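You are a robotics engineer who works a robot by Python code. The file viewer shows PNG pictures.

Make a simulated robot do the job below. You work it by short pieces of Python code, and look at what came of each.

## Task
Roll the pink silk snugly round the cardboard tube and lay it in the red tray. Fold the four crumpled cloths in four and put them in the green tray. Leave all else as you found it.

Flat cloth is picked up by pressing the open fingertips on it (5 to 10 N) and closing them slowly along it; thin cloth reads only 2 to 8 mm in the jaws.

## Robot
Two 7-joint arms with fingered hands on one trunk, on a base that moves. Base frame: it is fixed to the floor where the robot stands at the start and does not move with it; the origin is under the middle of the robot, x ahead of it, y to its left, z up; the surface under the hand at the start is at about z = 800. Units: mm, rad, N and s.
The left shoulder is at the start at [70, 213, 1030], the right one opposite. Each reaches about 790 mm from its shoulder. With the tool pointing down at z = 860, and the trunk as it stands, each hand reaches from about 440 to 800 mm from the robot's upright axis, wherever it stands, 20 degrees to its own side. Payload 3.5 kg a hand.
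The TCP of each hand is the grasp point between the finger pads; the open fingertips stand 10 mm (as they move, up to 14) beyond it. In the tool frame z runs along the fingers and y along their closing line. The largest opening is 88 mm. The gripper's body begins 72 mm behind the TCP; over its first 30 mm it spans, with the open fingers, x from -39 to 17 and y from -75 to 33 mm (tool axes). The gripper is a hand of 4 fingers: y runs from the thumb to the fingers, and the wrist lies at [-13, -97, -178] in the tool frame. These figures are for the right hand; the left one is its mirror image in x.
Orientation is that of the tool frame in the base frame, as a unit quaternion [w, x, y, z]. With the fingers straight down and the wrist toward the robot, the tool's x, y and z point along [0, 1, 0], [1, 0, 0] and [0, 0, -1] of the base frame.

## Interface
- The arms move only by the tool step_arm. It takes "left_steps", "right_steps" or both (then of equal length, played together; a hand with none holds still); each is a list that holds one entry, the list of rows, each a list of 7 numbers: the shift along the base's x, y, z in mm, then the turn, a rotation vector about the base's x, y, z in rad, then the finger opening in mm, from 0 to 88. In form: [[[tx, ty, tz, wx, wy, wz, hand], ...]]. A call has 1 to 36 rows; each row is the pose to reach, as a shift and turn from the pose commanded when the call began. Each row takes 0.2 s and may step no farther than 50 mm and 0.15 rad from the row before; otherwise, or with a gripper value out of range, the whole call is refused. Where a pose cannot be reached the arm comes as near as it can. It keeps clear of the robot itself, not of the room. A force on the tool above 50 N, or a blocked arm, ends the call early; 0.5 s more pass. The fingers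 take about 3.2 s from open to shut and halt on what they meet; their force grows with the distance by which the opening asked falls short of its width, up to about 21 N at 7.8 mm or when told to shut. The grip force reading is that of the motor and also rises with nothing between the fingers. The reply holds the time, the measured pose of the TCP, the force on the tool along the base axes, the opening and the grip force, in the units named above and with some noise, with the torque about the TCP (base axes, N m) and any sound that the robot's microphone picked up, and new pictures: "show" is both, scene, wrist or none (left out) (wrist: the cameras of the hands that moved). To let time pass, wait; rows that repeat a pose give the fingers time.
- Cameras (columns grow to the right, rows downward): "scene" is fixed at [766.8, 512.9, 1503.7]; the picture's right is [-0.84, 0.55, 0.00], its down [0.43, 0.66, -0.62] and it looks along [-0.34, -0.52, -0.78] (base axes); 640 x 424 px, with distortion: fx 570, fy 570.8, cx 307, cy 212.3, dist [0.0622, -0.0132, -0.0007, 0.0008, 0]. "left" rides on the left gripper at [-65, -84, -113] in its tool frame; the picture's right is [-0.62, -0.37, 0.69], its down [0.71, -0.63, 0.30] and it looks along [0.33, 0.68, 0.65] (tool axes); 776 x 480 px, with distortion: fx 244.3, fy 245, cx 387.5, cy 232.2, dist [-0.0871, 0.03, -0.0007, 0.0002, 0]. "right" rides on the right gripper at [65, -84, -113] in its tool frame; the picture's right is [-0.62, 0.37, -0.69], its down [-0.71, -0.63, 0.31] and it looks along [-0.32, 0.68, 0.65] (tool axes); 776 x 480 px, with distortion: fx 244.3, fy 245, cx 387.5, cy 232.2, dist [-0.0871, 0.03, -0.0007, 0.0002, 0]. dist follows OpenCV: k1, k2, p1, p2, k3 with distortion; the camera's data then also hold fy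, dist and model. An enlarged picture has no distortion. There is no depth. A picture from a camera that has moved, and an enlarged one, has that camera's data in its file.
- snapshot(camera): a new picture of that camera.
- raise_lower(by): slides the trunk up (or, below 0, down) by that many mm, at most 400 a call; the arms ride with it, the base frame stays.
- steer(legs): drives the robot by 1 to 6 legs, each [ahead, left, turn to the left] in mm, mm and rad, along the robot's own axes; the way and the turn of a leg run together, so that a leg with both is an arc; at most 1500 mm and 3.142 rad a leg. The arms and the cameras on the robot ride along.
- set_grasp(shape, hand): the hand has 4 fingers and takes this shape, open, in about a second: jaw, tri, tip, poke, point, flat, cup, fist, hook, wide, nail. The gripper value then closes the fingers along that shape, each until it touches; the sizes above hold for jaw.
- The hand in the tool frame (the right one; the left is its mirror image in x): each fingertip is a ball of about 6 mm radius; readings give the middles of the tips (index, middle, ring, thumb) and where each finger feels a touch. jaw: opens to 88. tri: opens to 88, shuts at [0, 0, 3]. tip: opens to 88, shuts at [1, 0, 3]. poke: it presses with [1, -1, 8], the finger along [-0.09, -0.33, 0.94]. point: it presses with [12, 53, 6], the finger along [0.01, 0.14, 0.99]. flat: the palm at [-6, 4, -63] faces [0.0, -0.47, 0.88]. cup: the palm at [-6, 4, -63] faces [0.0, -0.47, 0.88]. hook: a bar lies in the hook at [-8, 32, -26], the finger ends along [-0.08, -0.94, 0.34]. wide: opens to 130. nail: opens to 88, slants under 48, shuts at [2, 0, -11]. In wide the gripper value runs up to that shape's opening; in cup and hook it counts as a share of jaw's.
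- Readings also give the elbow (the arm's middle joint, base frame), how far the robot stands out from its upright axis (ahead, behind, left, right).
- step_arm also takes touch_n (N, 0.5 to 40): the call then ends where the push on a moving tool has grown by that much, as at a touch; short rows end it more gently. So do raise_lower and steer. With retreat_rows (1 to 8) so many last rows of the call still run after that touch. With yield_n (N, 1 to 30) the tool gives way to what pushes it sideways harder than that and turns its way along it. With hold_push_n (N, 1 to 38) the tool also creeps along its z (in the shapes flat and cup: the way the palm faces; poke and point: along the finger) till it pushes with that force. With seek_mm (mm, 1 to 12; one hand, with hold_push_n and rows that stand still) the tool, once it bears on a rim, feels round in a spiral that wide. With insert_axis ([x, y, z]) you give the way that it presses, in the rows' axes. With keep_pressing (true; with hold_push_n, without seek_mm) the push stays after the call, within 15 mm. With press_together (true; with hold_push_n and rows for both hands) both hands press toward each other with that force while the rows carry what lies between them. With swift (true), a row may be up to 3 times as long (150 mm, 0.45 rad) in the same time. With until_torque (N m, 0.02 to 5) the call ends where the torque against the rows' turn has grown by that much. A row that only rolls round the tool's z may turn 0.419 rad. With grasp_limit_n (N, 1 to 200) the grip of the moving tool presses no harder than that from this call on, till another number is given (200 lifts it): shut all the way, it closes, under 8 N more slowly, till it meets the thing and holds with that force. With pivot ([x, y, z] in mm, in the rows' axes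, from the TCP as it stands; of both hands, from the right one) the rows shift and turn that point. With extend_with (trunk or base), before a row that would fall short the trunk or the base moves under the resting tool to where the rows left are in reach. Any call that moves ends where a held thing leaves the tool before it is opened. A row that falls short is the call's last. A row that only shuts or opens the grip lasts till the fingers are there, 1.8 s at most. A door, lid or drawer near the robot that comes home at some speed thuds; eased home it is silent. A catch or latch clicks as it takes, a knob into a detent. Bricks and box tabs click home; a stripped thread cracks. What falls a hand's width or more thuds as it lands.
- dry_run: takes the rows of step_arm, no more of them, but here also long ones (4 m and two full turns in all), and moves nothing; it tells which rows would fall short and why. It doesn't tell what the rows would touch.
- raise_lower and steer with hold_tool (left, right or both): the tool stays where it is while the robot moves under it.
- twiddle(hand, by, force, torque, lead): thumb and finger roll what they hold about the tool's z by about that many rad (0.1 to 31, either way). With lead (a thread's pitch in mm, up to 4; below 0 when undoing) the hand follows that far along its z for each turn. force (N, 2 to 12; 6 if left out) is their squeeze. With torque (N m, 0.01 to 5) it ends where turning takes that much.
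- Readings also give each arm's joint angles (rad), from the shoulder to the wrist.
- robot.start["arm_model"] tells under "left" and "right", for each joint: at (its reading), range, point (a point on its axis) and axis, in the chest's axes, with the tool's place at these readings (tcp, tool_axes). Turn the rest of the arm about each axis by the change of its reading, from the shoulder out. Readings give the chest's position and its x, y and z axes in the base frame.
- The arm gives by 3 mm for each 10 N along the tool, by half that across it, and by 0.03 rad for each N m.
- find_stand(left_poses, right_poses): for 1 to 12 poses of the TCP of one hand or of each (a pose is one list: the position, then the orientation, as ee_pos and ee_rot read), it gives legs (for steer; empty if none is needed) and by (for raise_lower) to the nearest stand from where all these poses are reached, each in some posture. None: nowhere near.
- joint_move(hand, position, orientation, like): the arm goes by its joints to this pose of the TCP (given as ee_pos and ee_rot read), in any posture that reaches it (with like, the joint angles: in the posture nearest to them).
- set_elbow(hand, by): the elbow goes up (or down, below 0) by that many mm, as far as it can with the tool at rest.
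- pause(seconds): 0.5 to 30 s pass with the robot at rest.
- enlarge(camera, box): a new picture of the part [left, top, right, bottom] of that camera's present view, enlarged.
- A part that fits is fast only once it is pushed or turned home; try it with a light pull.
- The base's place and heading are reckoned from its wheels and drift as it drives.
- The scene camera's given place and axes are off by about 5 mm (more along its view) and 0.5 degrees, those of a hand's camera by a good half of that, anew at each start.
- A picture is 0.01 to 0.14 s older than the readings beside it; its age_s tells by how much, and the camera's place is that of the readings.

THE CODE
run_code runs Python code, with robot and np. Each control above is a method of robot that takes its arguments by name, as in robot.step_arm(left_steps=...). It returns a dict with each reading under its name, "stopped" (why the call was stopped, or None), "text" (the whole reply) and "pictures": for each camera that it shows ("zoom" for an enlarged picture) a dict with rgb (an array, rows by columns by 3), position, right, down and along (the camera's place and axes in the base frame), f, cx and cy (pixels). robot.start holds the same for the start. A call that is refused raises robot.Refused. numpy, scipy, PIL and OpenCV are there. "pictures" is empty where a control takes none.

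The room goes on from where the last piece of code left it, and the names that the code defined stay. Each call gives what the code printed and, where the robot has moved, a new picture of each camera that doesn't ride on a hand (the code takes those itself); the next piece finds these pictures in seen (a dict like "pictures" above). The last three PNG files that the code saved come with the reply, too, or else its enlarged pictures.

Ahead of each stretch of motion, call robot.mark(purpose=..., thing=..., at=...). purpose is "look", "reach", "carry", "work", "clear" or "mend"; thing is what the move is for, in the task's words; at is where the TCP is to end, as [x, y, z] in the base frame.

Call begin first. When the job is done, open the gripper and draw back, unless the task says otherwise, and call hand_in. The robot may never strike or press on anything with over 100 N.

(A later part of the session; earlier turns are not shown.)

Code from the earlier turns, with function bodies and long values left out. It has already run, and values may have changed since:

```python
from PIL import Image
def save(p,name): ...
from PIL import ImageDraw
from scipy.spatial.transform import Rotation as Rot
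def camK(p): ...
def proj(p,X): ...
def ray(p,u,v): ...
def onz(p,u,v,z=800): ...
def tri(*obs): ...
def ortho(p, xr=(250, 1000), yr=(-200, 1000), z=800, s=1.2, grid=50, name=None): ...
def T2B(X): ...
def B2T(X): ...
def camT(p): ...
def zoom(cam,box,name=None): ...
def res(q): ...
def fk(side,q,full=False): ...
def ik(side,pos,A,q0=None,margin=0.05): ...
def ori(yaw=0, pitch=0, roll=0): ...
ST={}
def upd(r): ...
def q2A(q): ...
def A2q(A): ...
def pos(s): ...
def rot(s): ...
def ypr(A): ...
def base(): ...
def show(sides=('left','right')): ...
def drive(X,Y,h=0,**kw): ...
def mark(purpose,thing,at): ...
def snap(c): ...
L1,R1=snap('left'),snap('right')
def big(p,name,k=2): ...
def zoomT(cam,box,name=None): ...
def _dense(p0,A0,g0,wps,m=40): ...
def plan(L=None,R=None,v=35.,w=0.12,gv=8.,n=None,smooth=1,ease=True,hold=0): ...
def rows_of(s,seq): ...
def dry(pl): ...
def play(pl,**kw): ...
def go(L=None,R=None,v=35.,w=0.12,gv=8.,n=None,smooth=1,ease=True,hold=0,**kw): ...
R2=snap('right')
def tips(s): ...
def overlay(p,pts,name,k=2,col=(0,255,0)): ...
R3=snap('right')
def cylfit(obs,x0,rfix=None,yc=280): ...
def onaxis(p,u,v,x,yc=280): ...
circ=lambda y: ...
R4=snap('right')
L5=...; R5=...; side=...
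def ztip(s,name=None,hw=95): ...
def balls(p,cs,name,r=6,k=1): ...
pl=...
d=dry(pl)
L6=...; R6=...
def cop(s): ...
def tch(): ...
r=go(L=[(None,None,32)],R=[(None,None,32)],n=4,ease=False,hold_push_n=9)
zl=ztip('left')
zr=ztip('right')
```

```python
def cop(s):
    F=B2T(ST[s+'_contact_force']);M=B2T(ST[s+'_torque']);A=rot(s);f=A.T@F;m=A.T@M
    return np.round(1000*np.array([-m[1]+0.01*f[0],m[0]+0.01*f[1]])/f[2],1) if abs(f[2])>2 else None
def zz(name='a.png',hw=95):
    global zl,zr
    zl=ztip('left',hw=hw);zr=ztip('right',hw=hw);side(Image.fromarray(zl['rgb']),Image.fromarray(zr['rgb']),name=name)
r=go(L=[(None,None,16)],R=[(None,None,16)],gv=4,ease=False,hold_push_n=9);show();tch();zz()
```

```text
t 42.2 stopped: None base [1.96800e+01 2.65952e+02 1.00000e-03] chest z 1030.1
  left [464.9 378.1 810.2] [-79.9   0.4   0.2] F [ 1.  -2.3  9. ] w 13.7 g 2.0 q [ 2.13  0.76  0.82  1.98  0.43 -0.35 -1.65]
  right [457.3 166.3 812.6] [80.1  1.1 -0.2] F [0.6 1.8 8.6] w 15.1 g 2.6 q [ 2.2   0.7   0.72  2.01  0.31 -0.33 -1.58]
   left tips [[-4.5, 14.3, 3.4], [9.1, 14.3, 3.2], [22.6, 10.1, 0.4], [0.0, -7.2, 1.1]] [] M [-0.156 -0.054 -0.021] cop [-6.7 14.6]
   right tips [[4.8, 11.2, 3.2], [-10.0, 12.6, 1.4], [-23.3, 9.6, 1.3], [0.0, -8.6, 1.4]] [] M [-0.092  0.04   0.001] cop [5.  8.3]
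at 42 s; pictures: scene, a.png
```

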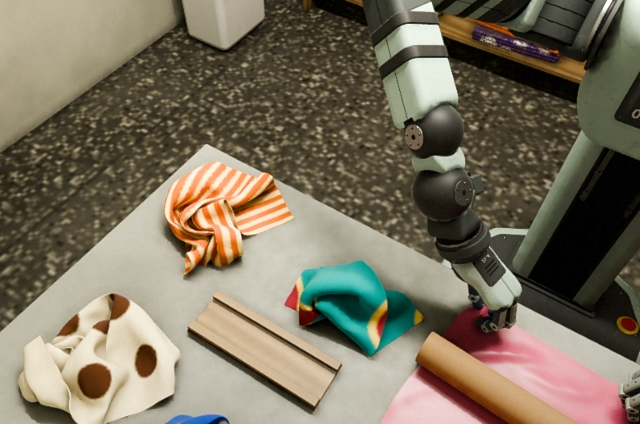

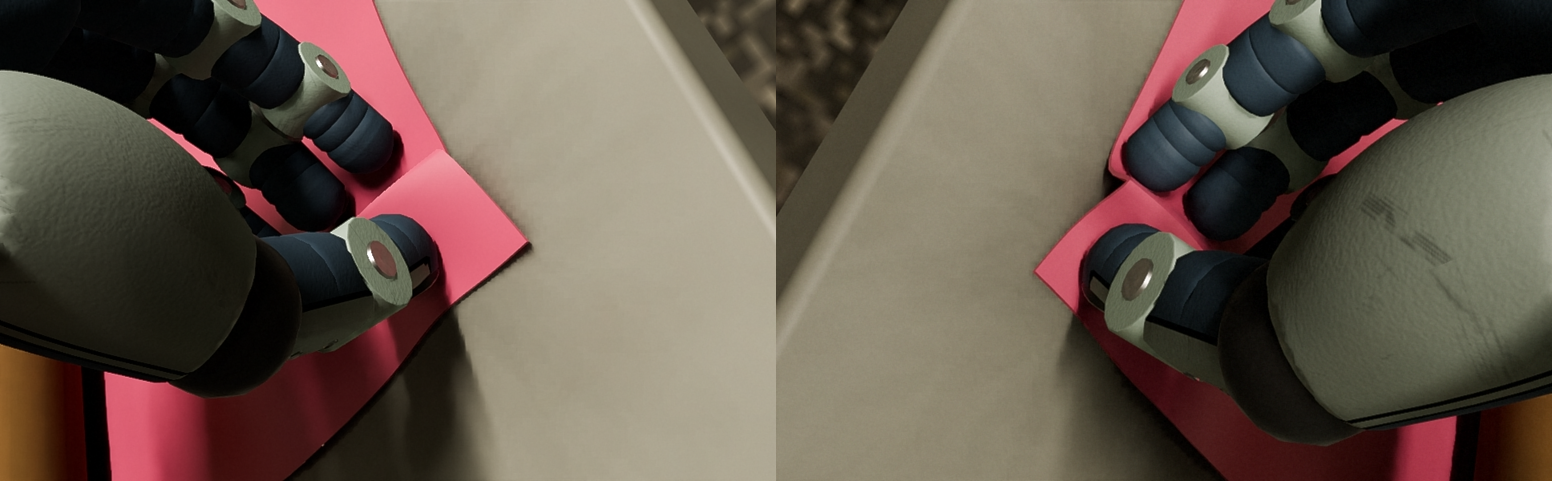

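```python
r=go(L=[(None,ori(-80,3.5),0)],R=[(None,ori(80,3.5),0)],gv=4,ease=False,hold=3,hold_push_n=8);show();tch();zz()
```

```text
STOPPED: stopped in row 5 (left hand): the held thing left the tool; the commanded pose is now the measured one
t 43.9 stopped: stopped in row 5 (left hand): the held thing left the tool; the commanded pose is now the measured one base [1.97190e+01 2.66044e+02 1.00000e-03] chest z 1030.1
  left [465.1 376.7 810.3] [-80.2   3.1  -0.2] F [ 0.3 -1.1  2.7] w 0.0 g 0.1 q [ 2.11  0.79  0.82  1.98  0.4  -0.36 -1.67]
  right [458.1 167.5 812.9] [79.9  2.7  0. ] F [0.4 1.5 2.2] w 4.0 g 21.3 q [ 2.19  0.72  0.72  2.01  0.29 -0.33 -1.59]
   left tips [[-5.5, 13.5, 3.5], [9.0, 6.4, 2.8], [22.5, 1.1, 1.1], [-1.2, -1.0, 1.4]] [] M [-0.044 -0.005  0.01 ] cop [-2.4 12. ]
   right tips [[4.8, 8.4, 2.9], [-11.2, 7.1, 1.6], [-22.7, 3.4, -1.0], [0.5, 0.0, -0.2]] [] M [-0.019 -0.004 -0.   ] cop [-1.4  1.6]
at 44 s; pictures: scene, a.png
```

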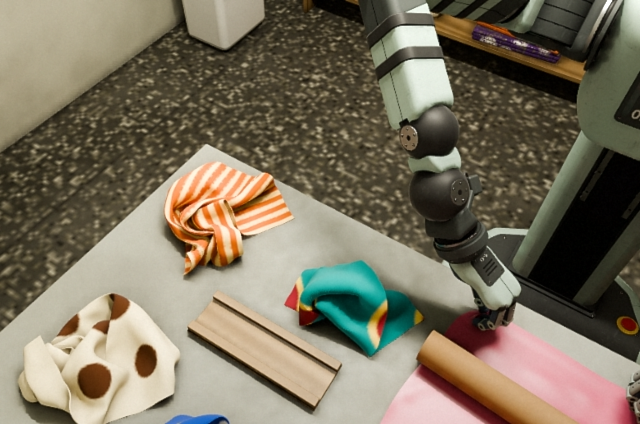

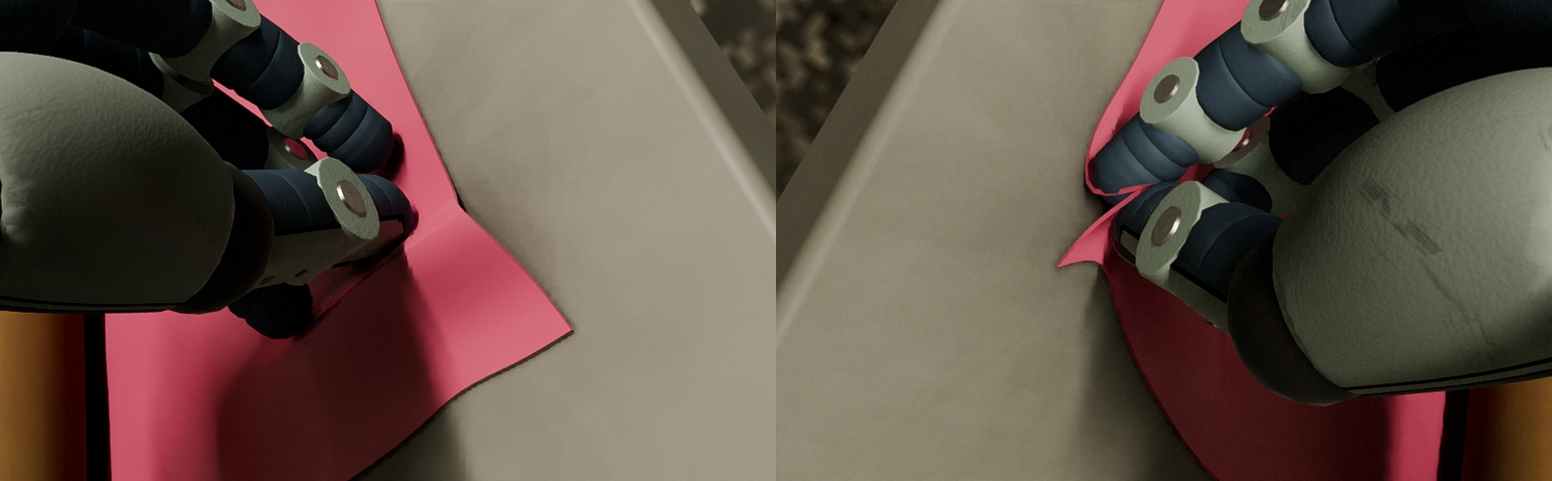

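```python
mark('mend','pink silk',[465,377,810])
r=go(L=[([465,377,818],ori(-80,1),4),([464,376,819],ori(-80,-0.3),42)],v=10,gv=6,ease=False,hold=1);show(['left'])
L6=snap('left');ortho(L6,xr=(420,540),yr=(330,450),z=800,s=6,grid=10,name='a.png')
```

```text
t 46.5 stopped: None base [1.96800e+01 2.65952e+02 1.00000e-03] chest z 1030.2
  left [463.2 376.1 817.2] [-79.9  -0.5   0.3] F [0.3 0.2 0.1] w 40.0 g 0.0 q [ 2.16  0.75  0.82  1.99  0.45 -0.35 -1.63]
at 46 s; pictures: scene, a.png
```

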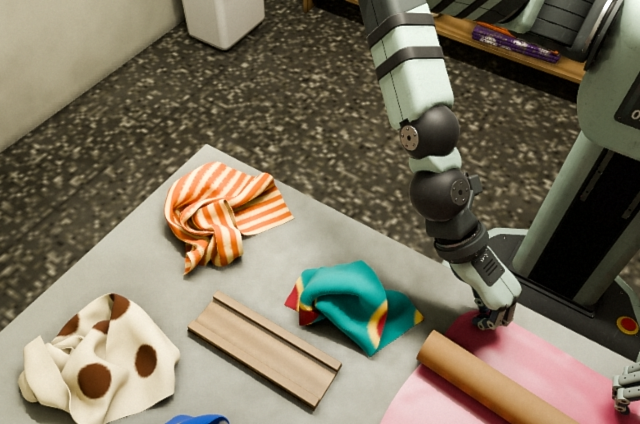

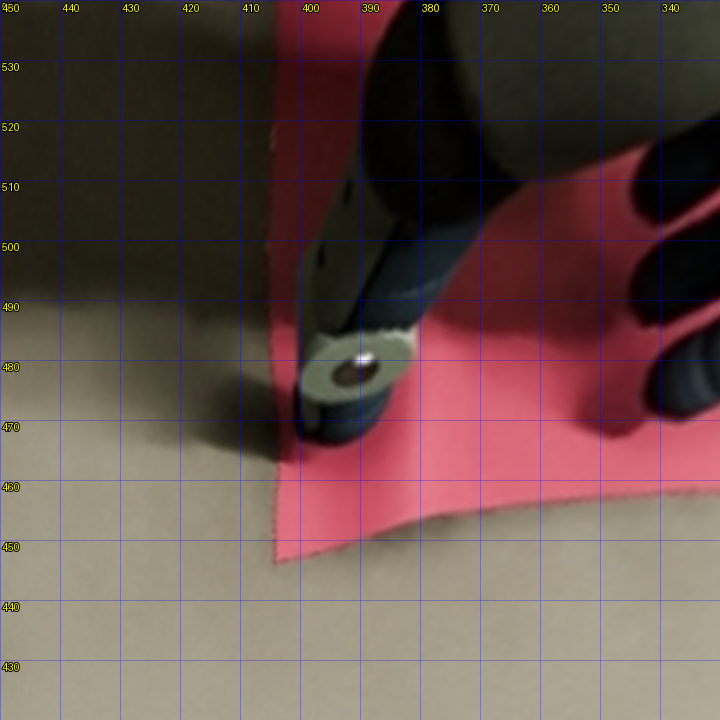

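```python
r=go(L=[([465,369,812],ori(-80,-0.8),42)],v=8)
r=go(L=[(None,None,42)],n=4,ease=False,hold_push_n=9);show(['left']);tch()
```

```text
t 48.5 stopped: None base [1.96800e+01 2.65952e+02 1.00000e-03] chest z 1030.2
  left [465.7 368.1 810.4] [-80.   -0.4  -0.1] F [-1.5  1.6 10.1] w 41.2 g 0.0 q [ 2.12  0.72  0.82  1.96  0.43 -0.34 -1.62]
   left tips [[-4.5, 25.8, 2.5], [8.9, 25.5, 2.7], [23.1, 26.6, 0.5], [-0.1, -27.7, 2.7]] [] M [-0.258 -0.024  0.031] cop [-1.2 27.5]
   right tips [[7.7, 4.7, 2.1], [-9.9, 6.1, 2.3], [-23.1, 2.0, -0.1], [-0.7, 0.8, 0.5]] [] M [-0.031  0.004 -0.01 ] cop None
at 49 s; pictures: scene
```

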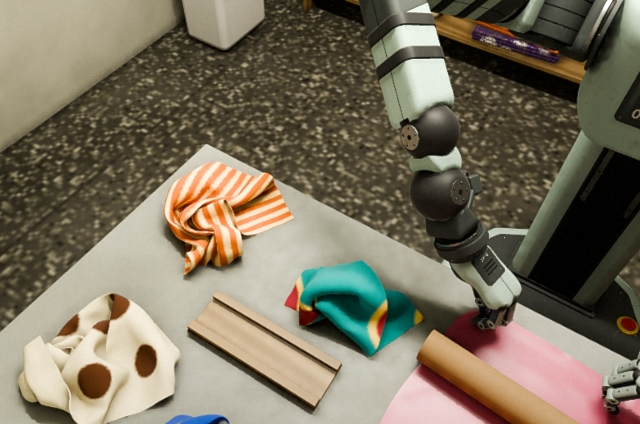

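```python
r=go(L=[(None,ori(-80,0.7),42)],n=1,hold=1,ease=False,hold_push_n=9);show(['left']);tch()
```

```text
t 49.4 stopped: None base [1.97190e+01 2.66044e+02 1.00000e-03] chest z 1030.2
  left [465.4 368.3 810.5] [-80.1   0.4   0.2] F [-0.5  0.9  8.3] w 43.4 g 0.0 q [ 2.12  0.74  0.82  1.97  0.42 -0.33 -1.63]
   left tips [[-5.1, 28.1, 2.7], [9.4, 28.0, 2.3], [23.1, 26.6, 0.5], [-0.3, -27.8, 2.3]] [] M [-0.006 -0.028 -0.02 ] cop [-2.9  1.8]
   right tips [[7.7, 4.7, 2.1], [-8.9, 6.6, 2.2], [-23.1, 2.0, -0.1], [-0.7, 0.8, 0.5]] [] M [-0.022  0.006 -0.01 ] cop None
at 49 s; pictures: scene
```

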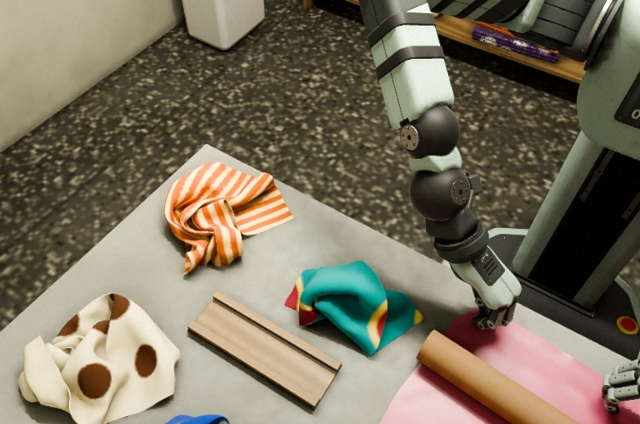

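```python
r=go(L=[(None,ori(-80,0.9),30),(None,ori(-80,2.8),16),(None,ori(-80,5.5),0)],gv=4,ease=False,hold=2,hold_push_n=7);show();tch();zz()
```

```text
STOPPED: stopped in row 11 (left hand): the held thing left the tool; the commanded pose is now the measured one
t 52.1 stopped: stopped in row 11 (left hand): the held thing left the tool; the commanded pose is now the measured one base [1.97190e+01 2.66044e+02 1.00000e-03] chest z 1030.3
  left [465.6 367.3 810.3] [-80.3   4.9  -0.4] F [ 0.5 -0.4  5.8] w 0.0 g 0.1 q [ 2.09  0.79  0.82  1.97  0.36 -0.35 -1.66]
  right [457.2 167.3 812.5] [79.9  2.5  0.1] F [0.2 0.7 1.9] w 2.0 g 20.4 q [ 2.19  0.72  0.71  2.02  0.29 -0.32 -1.59]
   left tips [[-4.4, 13.0, 4.2], [10.3, 5.6, 3.9], [22.6, 1.6, 0.4], [-0.1, -1.8, 2.1]] ['left_touch: [-, -, -, [-2.5, -3.8, 9.5]]'] M [-0.039 -0.015  0.019] cop [-3.2  5.1]
   right tips [[7.7, 4.7, 2.1], [-9.3, 6.6, 3.0], [-23.1, 2.0, -0.1], [-0.7, 0.8, 0.5]] [] M [-0.041  0.001 -0.   ] cop None
at 52 s; pictures: scene, a.png
```

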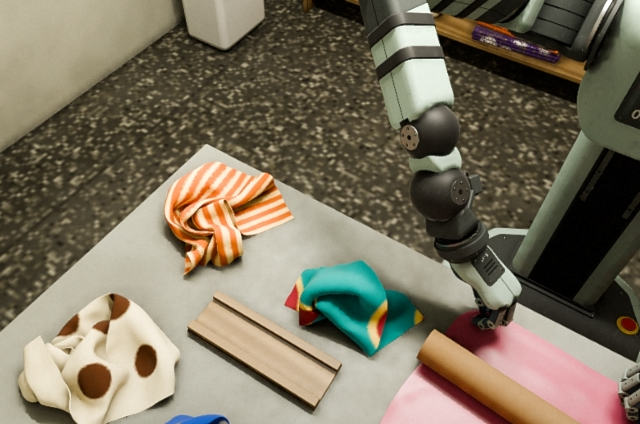

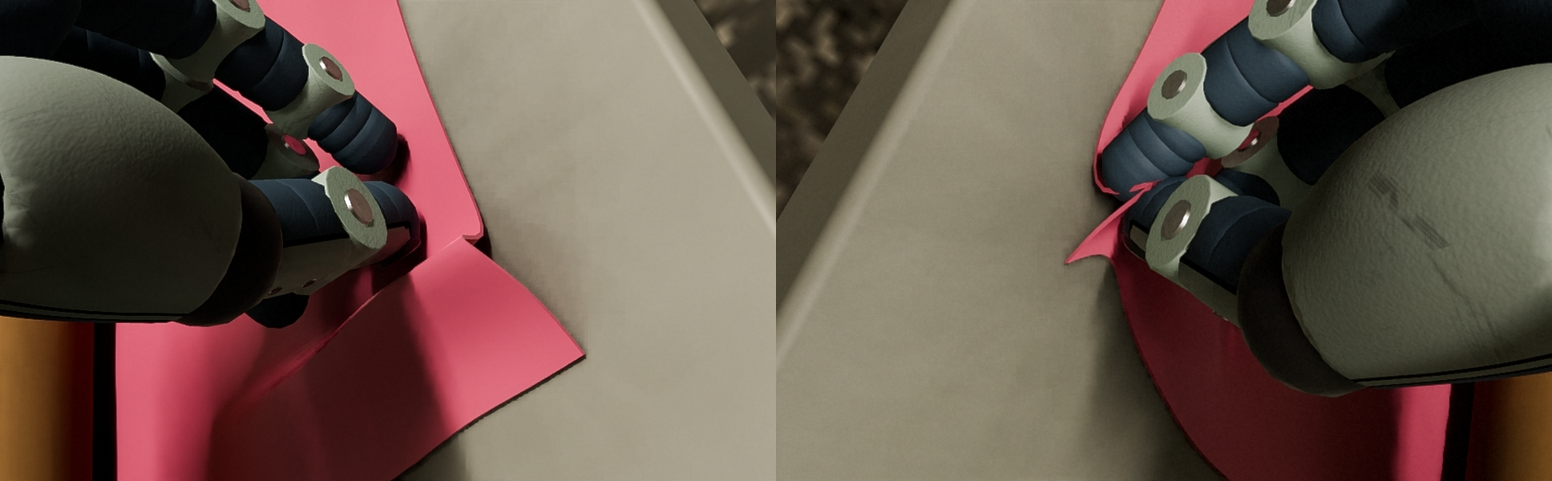

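```python
p=snap('left');u,v=proj(p,pos('left'));a=zoomT('left',[u-50,v-22,u+65,v+50],'a.png')
p=snap('right');u,v=proj(p,pos('right'));b=zoomT('right',[u-60,v-32,u+55,v+40],'b.png')
big(a,'a.png');big(b,'b.png')
u,v=proj(snap('scene'),pos('right'));c=zoomT('scene',[u-60,v-40,u+50,v+33]);big(c,'c.png')
```

```text
at 52 s; pictures: a.png, b.png, c.png
```

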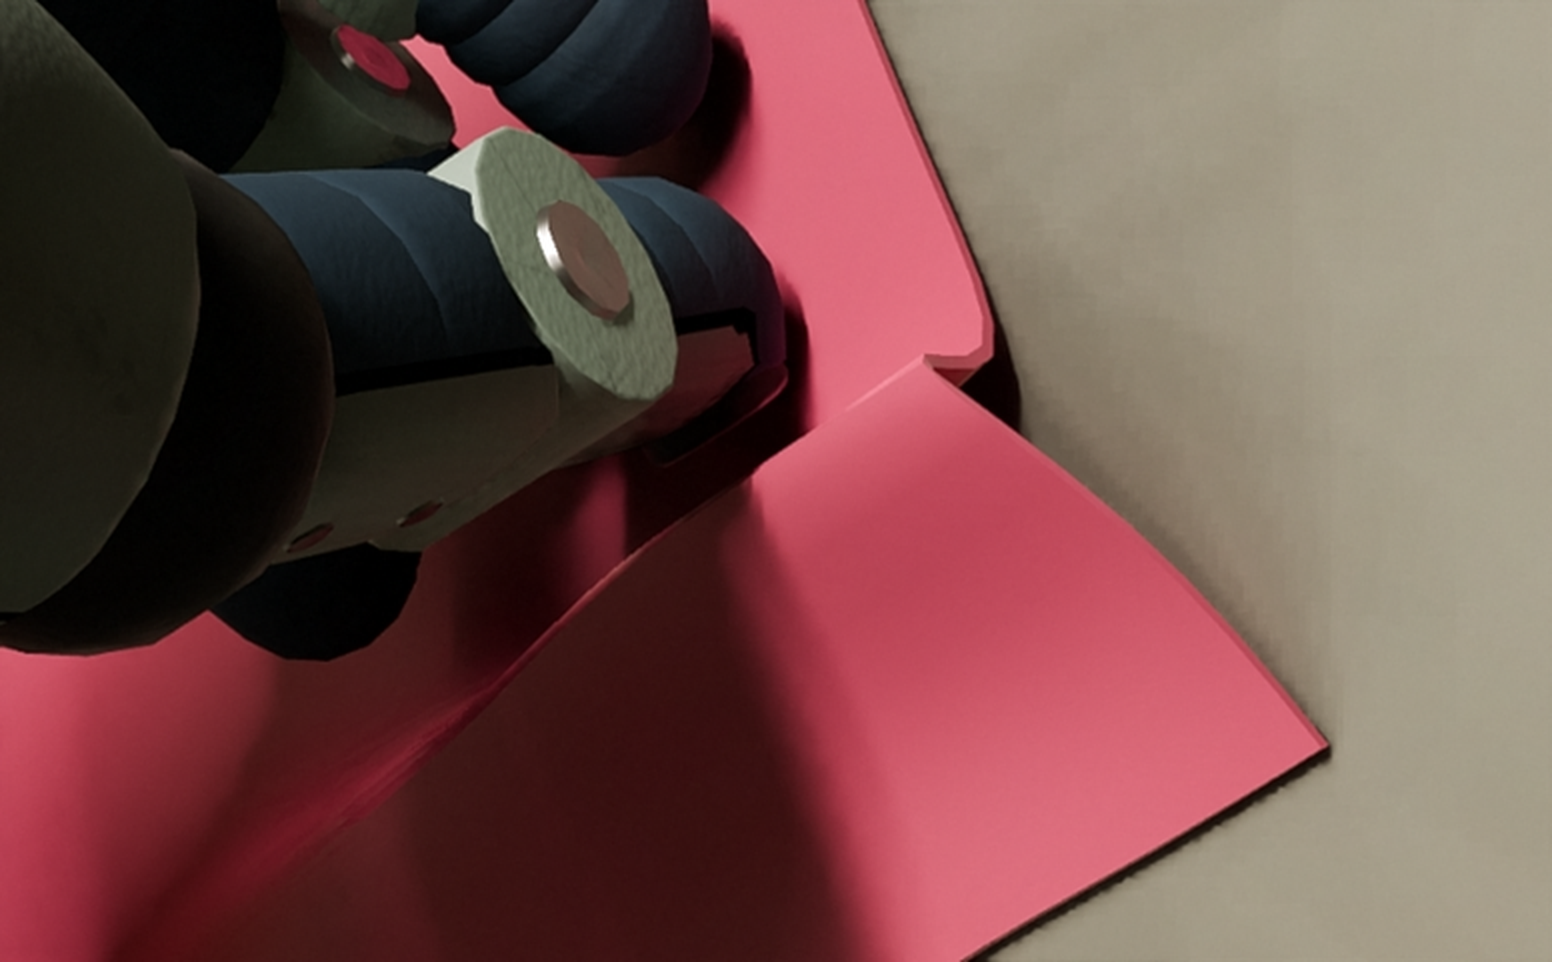

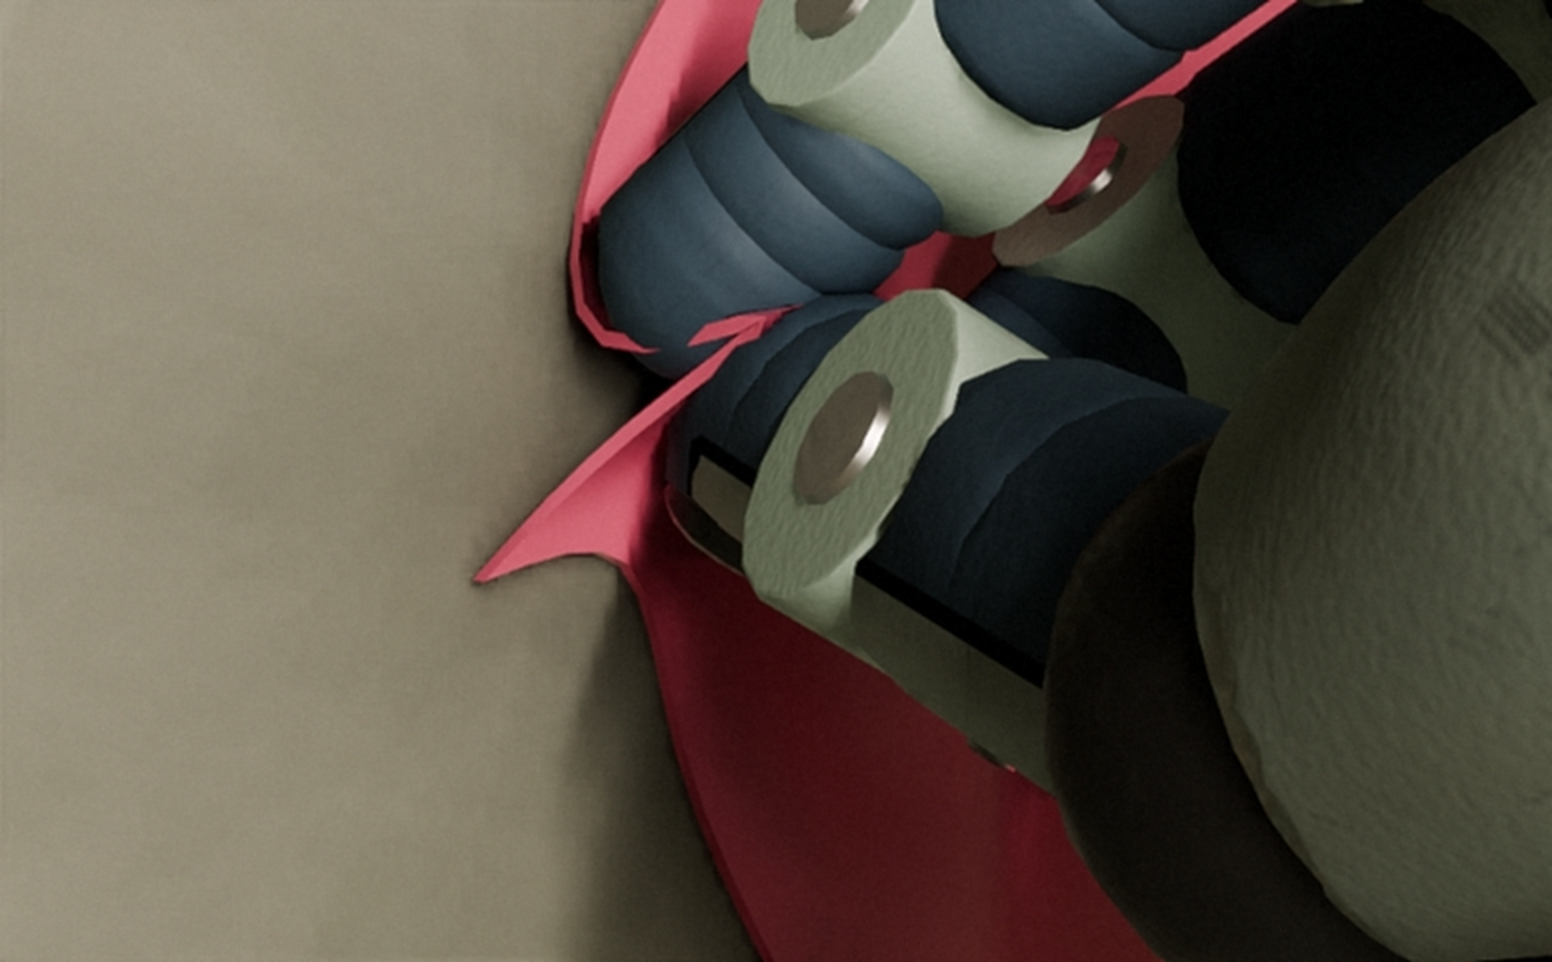

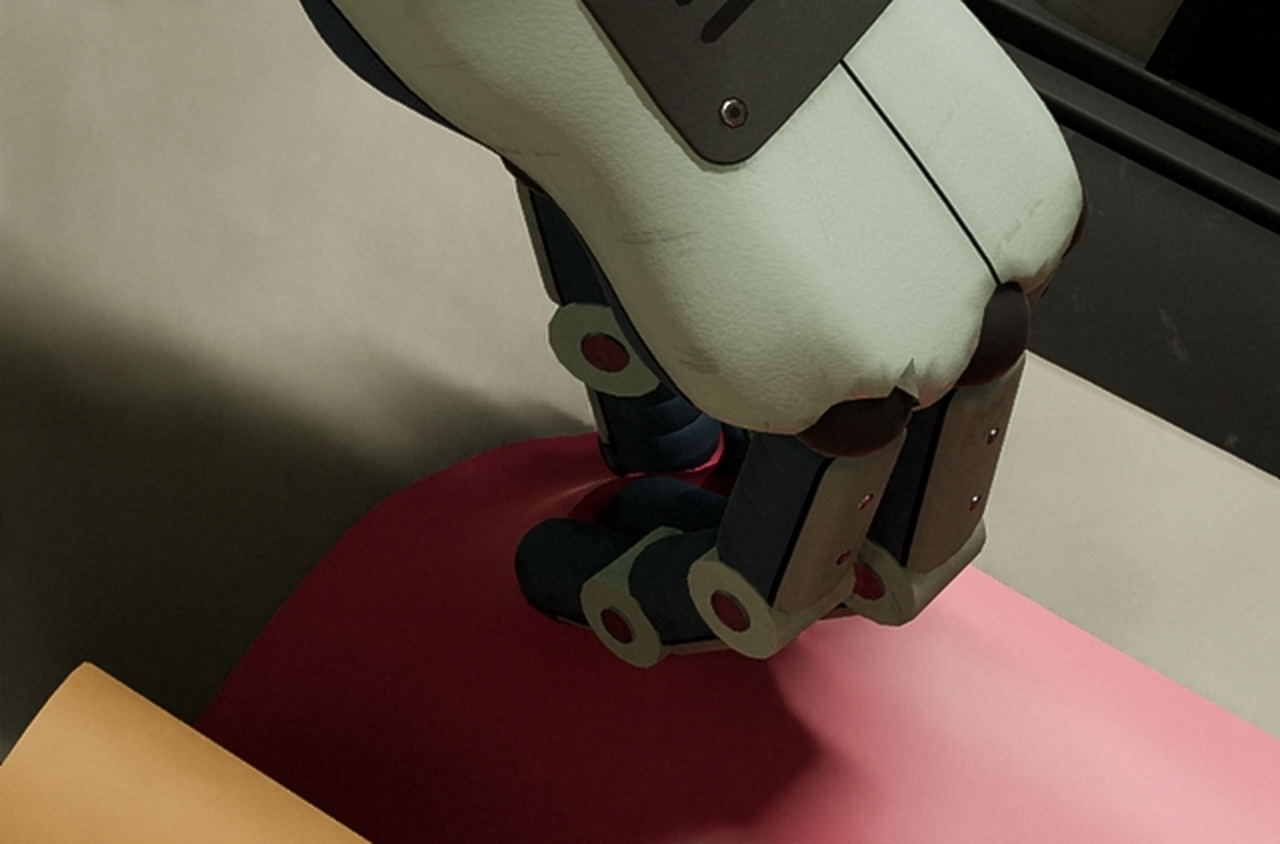

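```python
mark('mend','pink silk',[460,372,810])
r=go(L=[([465,367,826],ori(-78,2),3),([461,372,826],ori(-76,0.6),36)],v=12,gv=6,ease=False,hold=1);show(['left'])
L6=snap('left');a=ortho(L6,xr=(420,540),yr=(310,430),z=800,s=5,grid=10);side(a,Image.fromarray(ztip('left')['rgb']),name='a.png')
```

```text
t 54.3 stopped: None base [1.97190e+01 2.66044e+02 1.00000e-03] chest z 1030.2
  left [460.7 372.6 823.4] [-76.1   0.4  -0. ] F [ 0.3 -0.1  0.1] w 34.9 g 0.0 q [ 2.18  0.77  0.82  2.03  0.44 -0.3  -1.55]
at 54 s; pictures: scene, a.png
```

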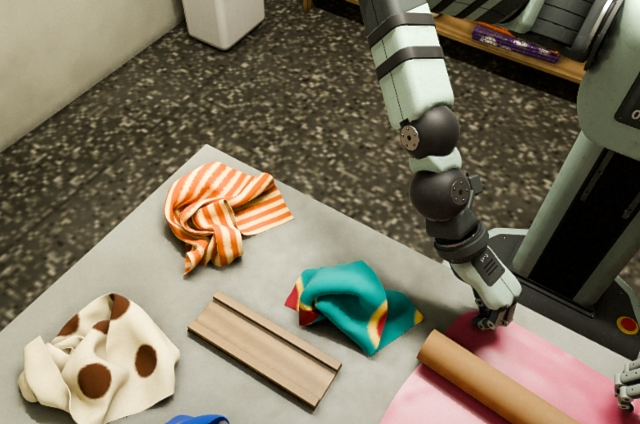

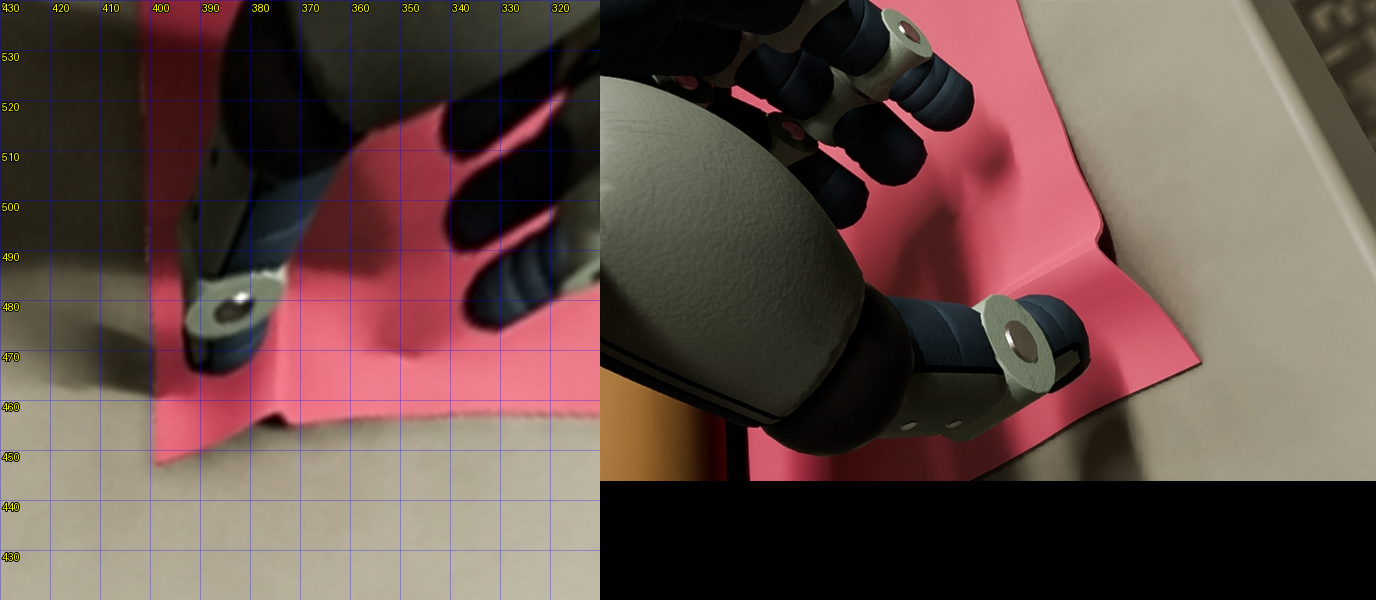

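```python
r=go(L=[([461,367,812],ori(-76,0.6),36)],v=8)
r=go(L=[(None,None,36)],n=3,ease=False,hold_push_n=7);show(['left']);tch();i1=Image.fromarray(ztip('left',hw=70)['rgb'])
r=go(L=[(None,ori(-76,1.6),20)],gv=4,ease=False,hold_push_n=7,grasp_limit_n=8);show(['left']);tch();i2=Image.fromarray(ztip('left',hw=70)['rgb'])
side(i1,i2,name='a.png')
```

```text
t 56.2 stopped: None base [1.97190e+01 2.66044e+02 1.00000e-03] chest z 1030.4
  left [461.  366.4 810.5] [-76.2   0.7   0.3] F [0.  1.8 8. ] w 36.5 g 0.1 q [ 2.14  0.75  0.82  2.02  0.41 -0.26 -1.56]
   left tips [[-4.7, 24.2, 3.2], [10.1, 24.1, 2.7], [23.2, 24.2, 0.4], [0.4, -25.9, 1.5]] [] M [ 0.136 -0.048  0.01 ] cop [ -6.6 -14.9]
   right tips [[7.7, 4.7, 2.1], [-8.8, 6.5, 1.8], [-23.1, 2.0, -0.1], [-0.7, 0.8, 0.5]] [] M [-0.01  -0.002 -0.   ] cop [-1.   3.9]
t 57.5 stopped: None base [1.96800e+01 2.65952e+02 1.00000e-03] chest z 1030.3
  left [461.4 365.8 809.1] [-75.7   1.5  -0.2] F [ 0.9 -2.5  4.3] w 19.6 g 4.6 q [ 2.13  0.76  0.82  2.02  0.4  -0.26 -1.56]
   left tips [[-5.5, 12.8, 1.8], [9.5, 14.8, 1.4], [23.0, 11.6, 0.0], [-0.8, -7.7, -0.2]] [] M [-0.071 -0.055  0.029] cop [-13.7  10.5]
   right tips [[7.7, 4.7, 2.1], [-9.6, 6.5, 2.7], [-23.1, 2.0, -0.1], [-0.7, 0.8, 0.5]] [] M [-0.029 -0.006 -0.01 ] cop [-4.8  8.4]
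at 58 s; pictures: scene, a.png
```

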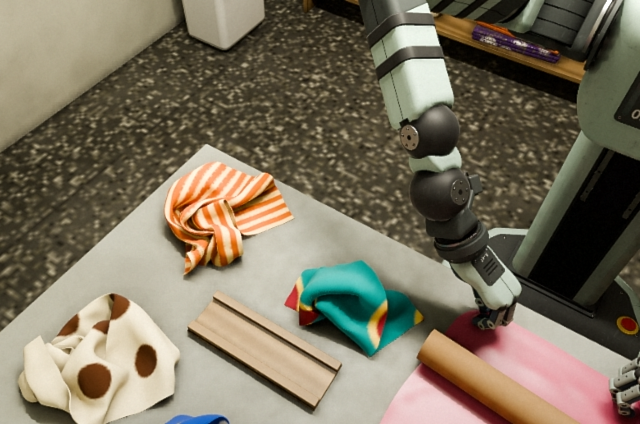

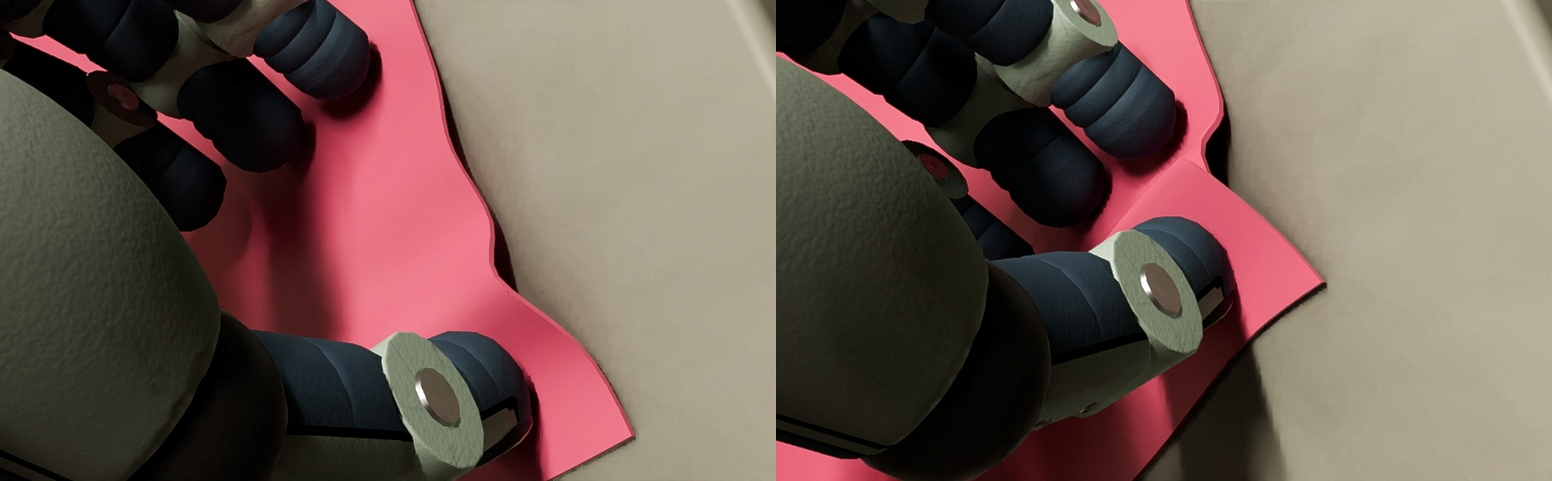

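```python
r=go(L=[(None,ori(-76,3),0)],gv=4,ease=False,hold=2,hold_push_n=5,grasp_limit_n=8);show();tch();zz(hw=70)
```

```text
t 59.6 stopped: None base [1.97190e+01 2.66044e+02 1.00000e-03] chest z 1030.3
  left [461.3 365.5 809. ] [-76.1   3.6   0.1] F [ 0.1 -2.3  6.2] w 12.1 g 8.1 q [ 2.12  0.78  0.81  2.03  0.37 -0.26 -1.59]
  right [457.2 167.3 812.5] [79.9  2.5  0.1] F [-0.1  1.6  2. ] w 2.0 g 20.7 q [ 2.19  0.72  0.71  2.02  0.29 -0.32 -1.59]
   left tips [[-4.9, 9.1, 2.4], [8.5, 9.2, 1.9], [23.2, 5.5, 0.5], [-0.4, -4.5, 0.1]] [] M [-0.088 -0.016 -0.001] cop [-1.9 10.2]
   right tips [[7.7, 4.7, 2.1], [-9.6, 6.5, 2.7], [-23.1, 2.0, -0.1], [-0.7, 0.8, 0.5]] [] M [-0.029 -0.006 -0.01 ] cop None
at 60 s; pictures: scene, a.png
```

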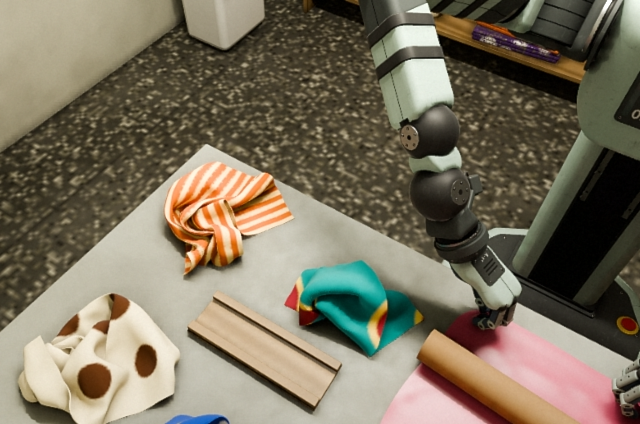

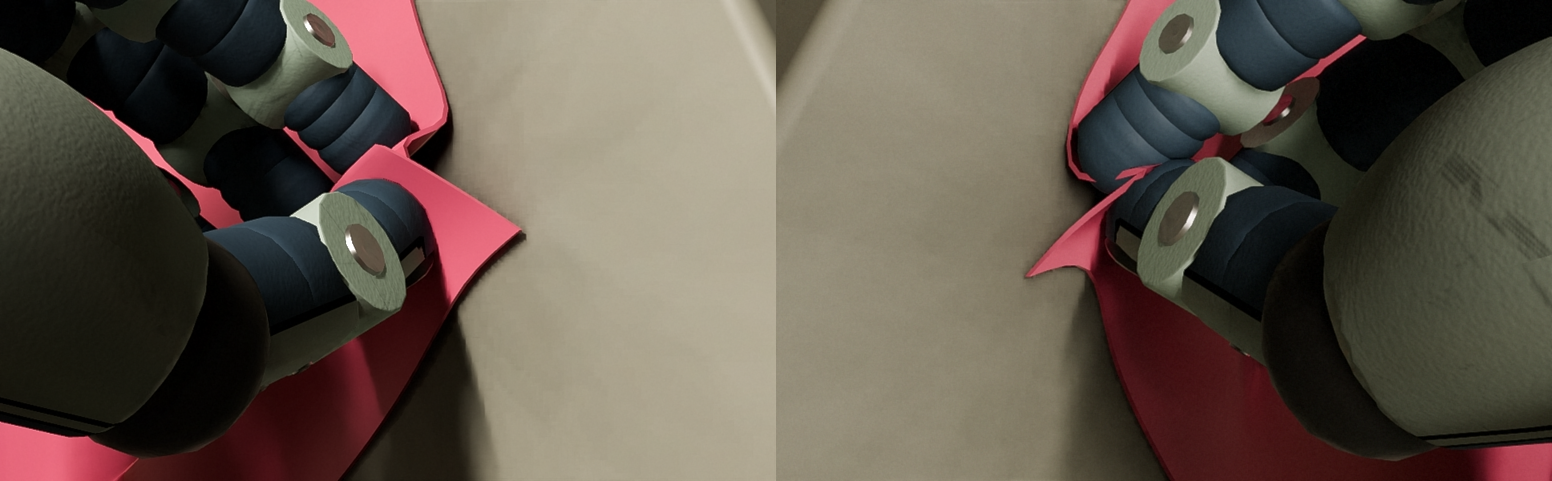

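```python
def ry(deg): return Rot.from_euler('y',deg,degrees=True).as_matrix()
AL,AR=rot('left'),rot('right')
TZ={'left':800.,'right':802.5}
mark('work','pink silk',[550,266,880])
L=[([465,365.5,828],AL,0),([505,365,862],ry(12)@AL,0),([552,364,879],ry(25)@AL,0)]
R=[([460,167.3,831],AR,0),([497,167,863],ry(12)@AR,0),([543,166,879],ry(25)@AR,0)]
pl=plan(L=L,R=R,v=14);d=dry(pl);print(d['text'][:300])
if 'every row' in d['text']:
    r=play(pl);show()
def both(name='a.png'):
    global Lc,Rc
    Lc,Rc=snap('left'),snap('right');side(Image.fromarray(Lc['rgb']),Image.fromarray(Rc['rgb']),name=name)
both();zz('b.png',hw=170)
```

```text
every row is in reach
left fingertips at the last pose, as now bent (base frame): [[366.0, 541.0, 875.0], [376.0, 548.0, 870.0], [385.0, 560.0, 866.0], [361.0, 555.0, 876.0]]
right fingertips at the last pose, as now bent (base frame): [[426.0, 368.0, 880.0], [440.0, 373.0, 872.0], [455.0, 371.0, 86
t 62.1 stopped: None base [1.96800e+01 2.65952e+02 1.00000e-03] chest z 1030.0
  left [551.6 365.2 875.7] [-76.2  -3.1 -24.2] F [ 0.2 -0.3  0.3] w 7.0 g 7.9 q [ 2.01  0.39  0.83  1.17  0.46 -1.14 -1.41]
  right [543.2 166.7 878.5] [79.7 -1.9 24.6] F [-0.3 -0.4  0.3] w 1.8 g 21.0 q [ 2.04  0.39  0.78  1.19  0.34 -1.18 -1.37]
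at 62 s; pictures: scene, a.png, b.png
```

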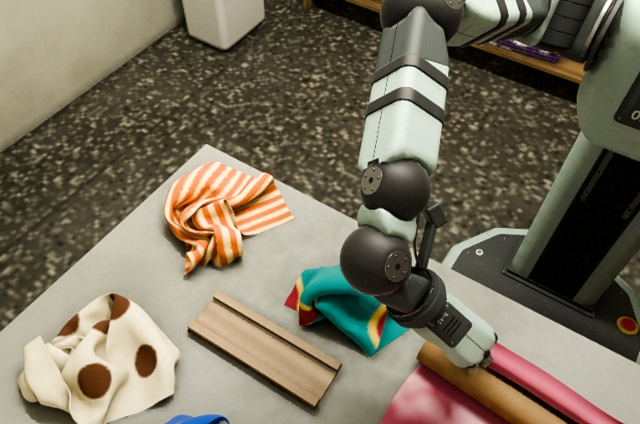

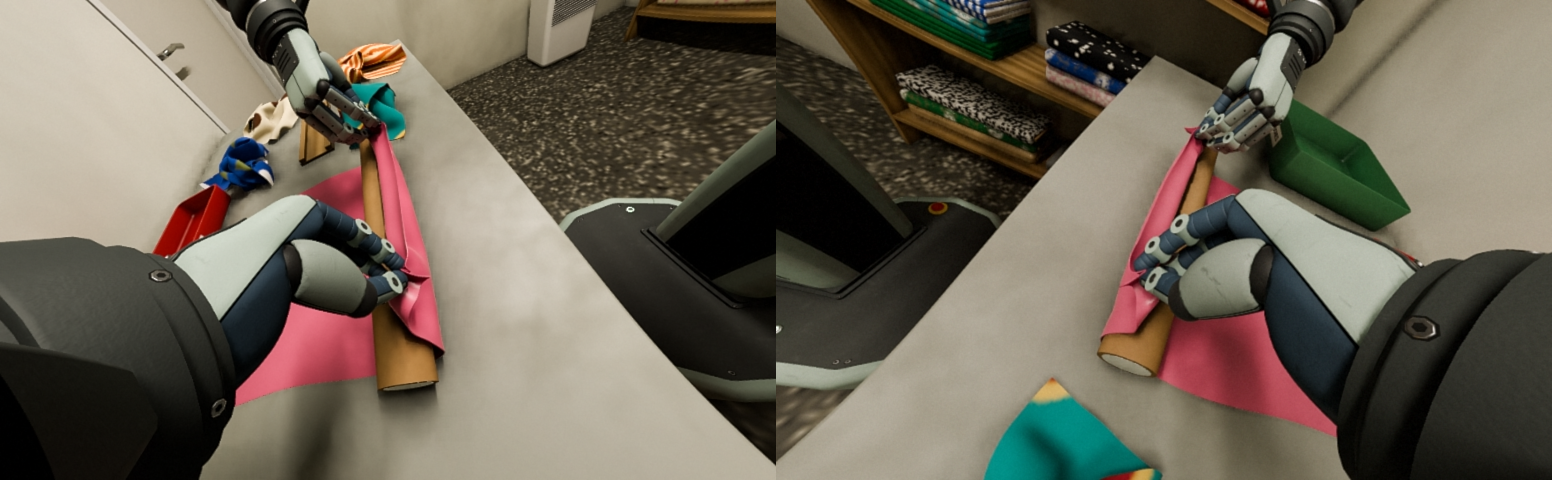

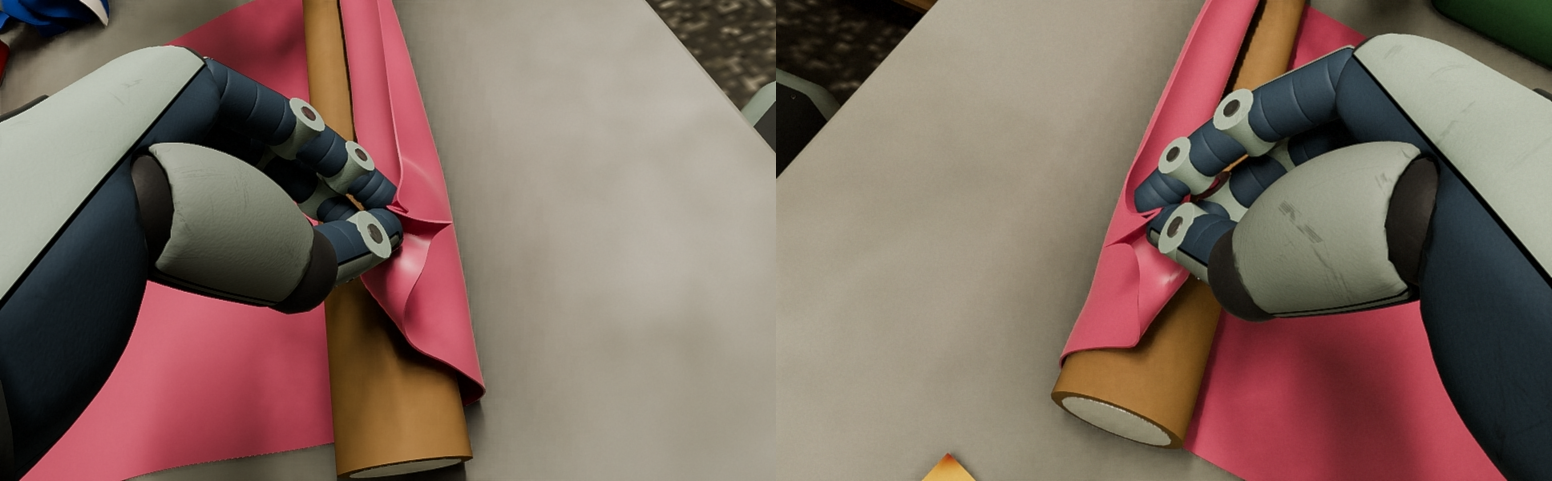

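```python
print(onz(zl,402,467,823),onz(zr,1117-776,421,829))
print(onz(Lc,407,386,823),onz(Rc,1127-776,365,829))
side(ortho(Lc,xr=(480,680),yr=(280,480),z=823,s=3,grid=20),ortho(Rc,xr=(480,680),yr=(80,280),z=829,s=3,grid=20),name='a.png')
```

```text
[576.80947683 419.03356116 823.        ] [554.95533907 123.434624   829.        ]
[576.85070196 419.20329254 823.        ] [555.12118753 123.67250089 829.        ]
at 62 s; pictures: a.png
```

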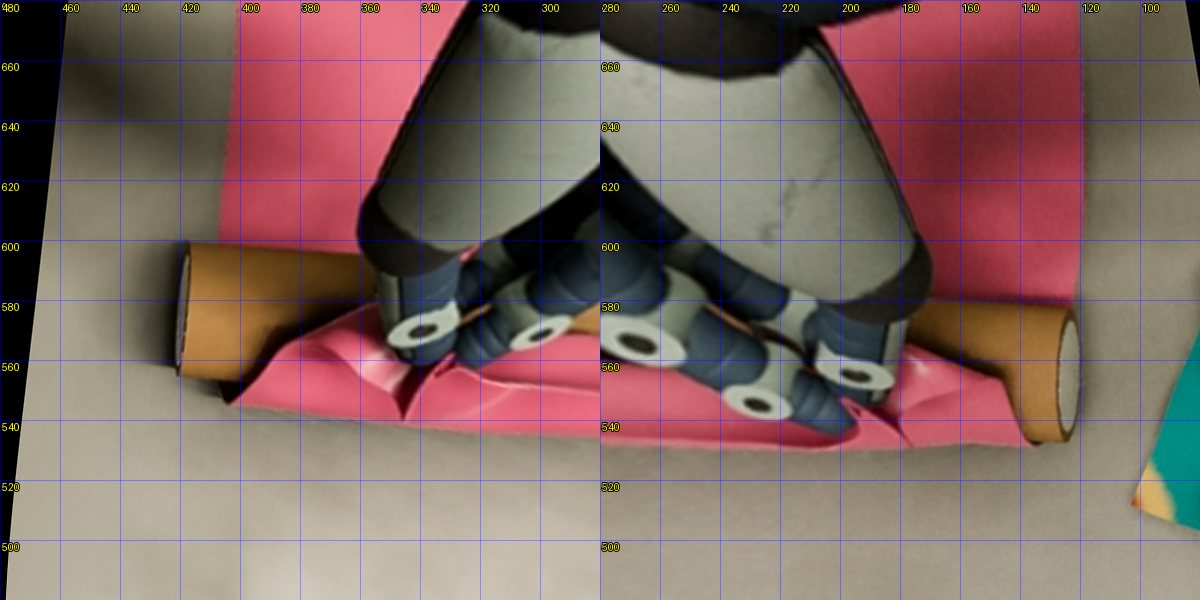

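```python
mark('work','pink silk',[606,266,848])
L=[([588,364,872],ry(28)@AL,0),([612,363,853],ry(30)@AL,0)]
R=[([575,166,874],ry(28)@AR,0),([602,165,856],ry(30)@AR,0)]
pl=plan(L=L,R=R,v=9);d=dry(pl);print(d['text'][:200])
if 'every row' in d['text']:
    r=play(pl);show()
both();zz('b.png',hw=170)
```

```text
left hand would fall short: row 8, 9 (row 8: the arm would meet the robot's body; short by 7.0 mm and 0.0 rad; no clear posture reaches the last pose from here; it does with the base 100.0 mm ahead an
at 62 s; pictures: scene, a.png, b.png
```

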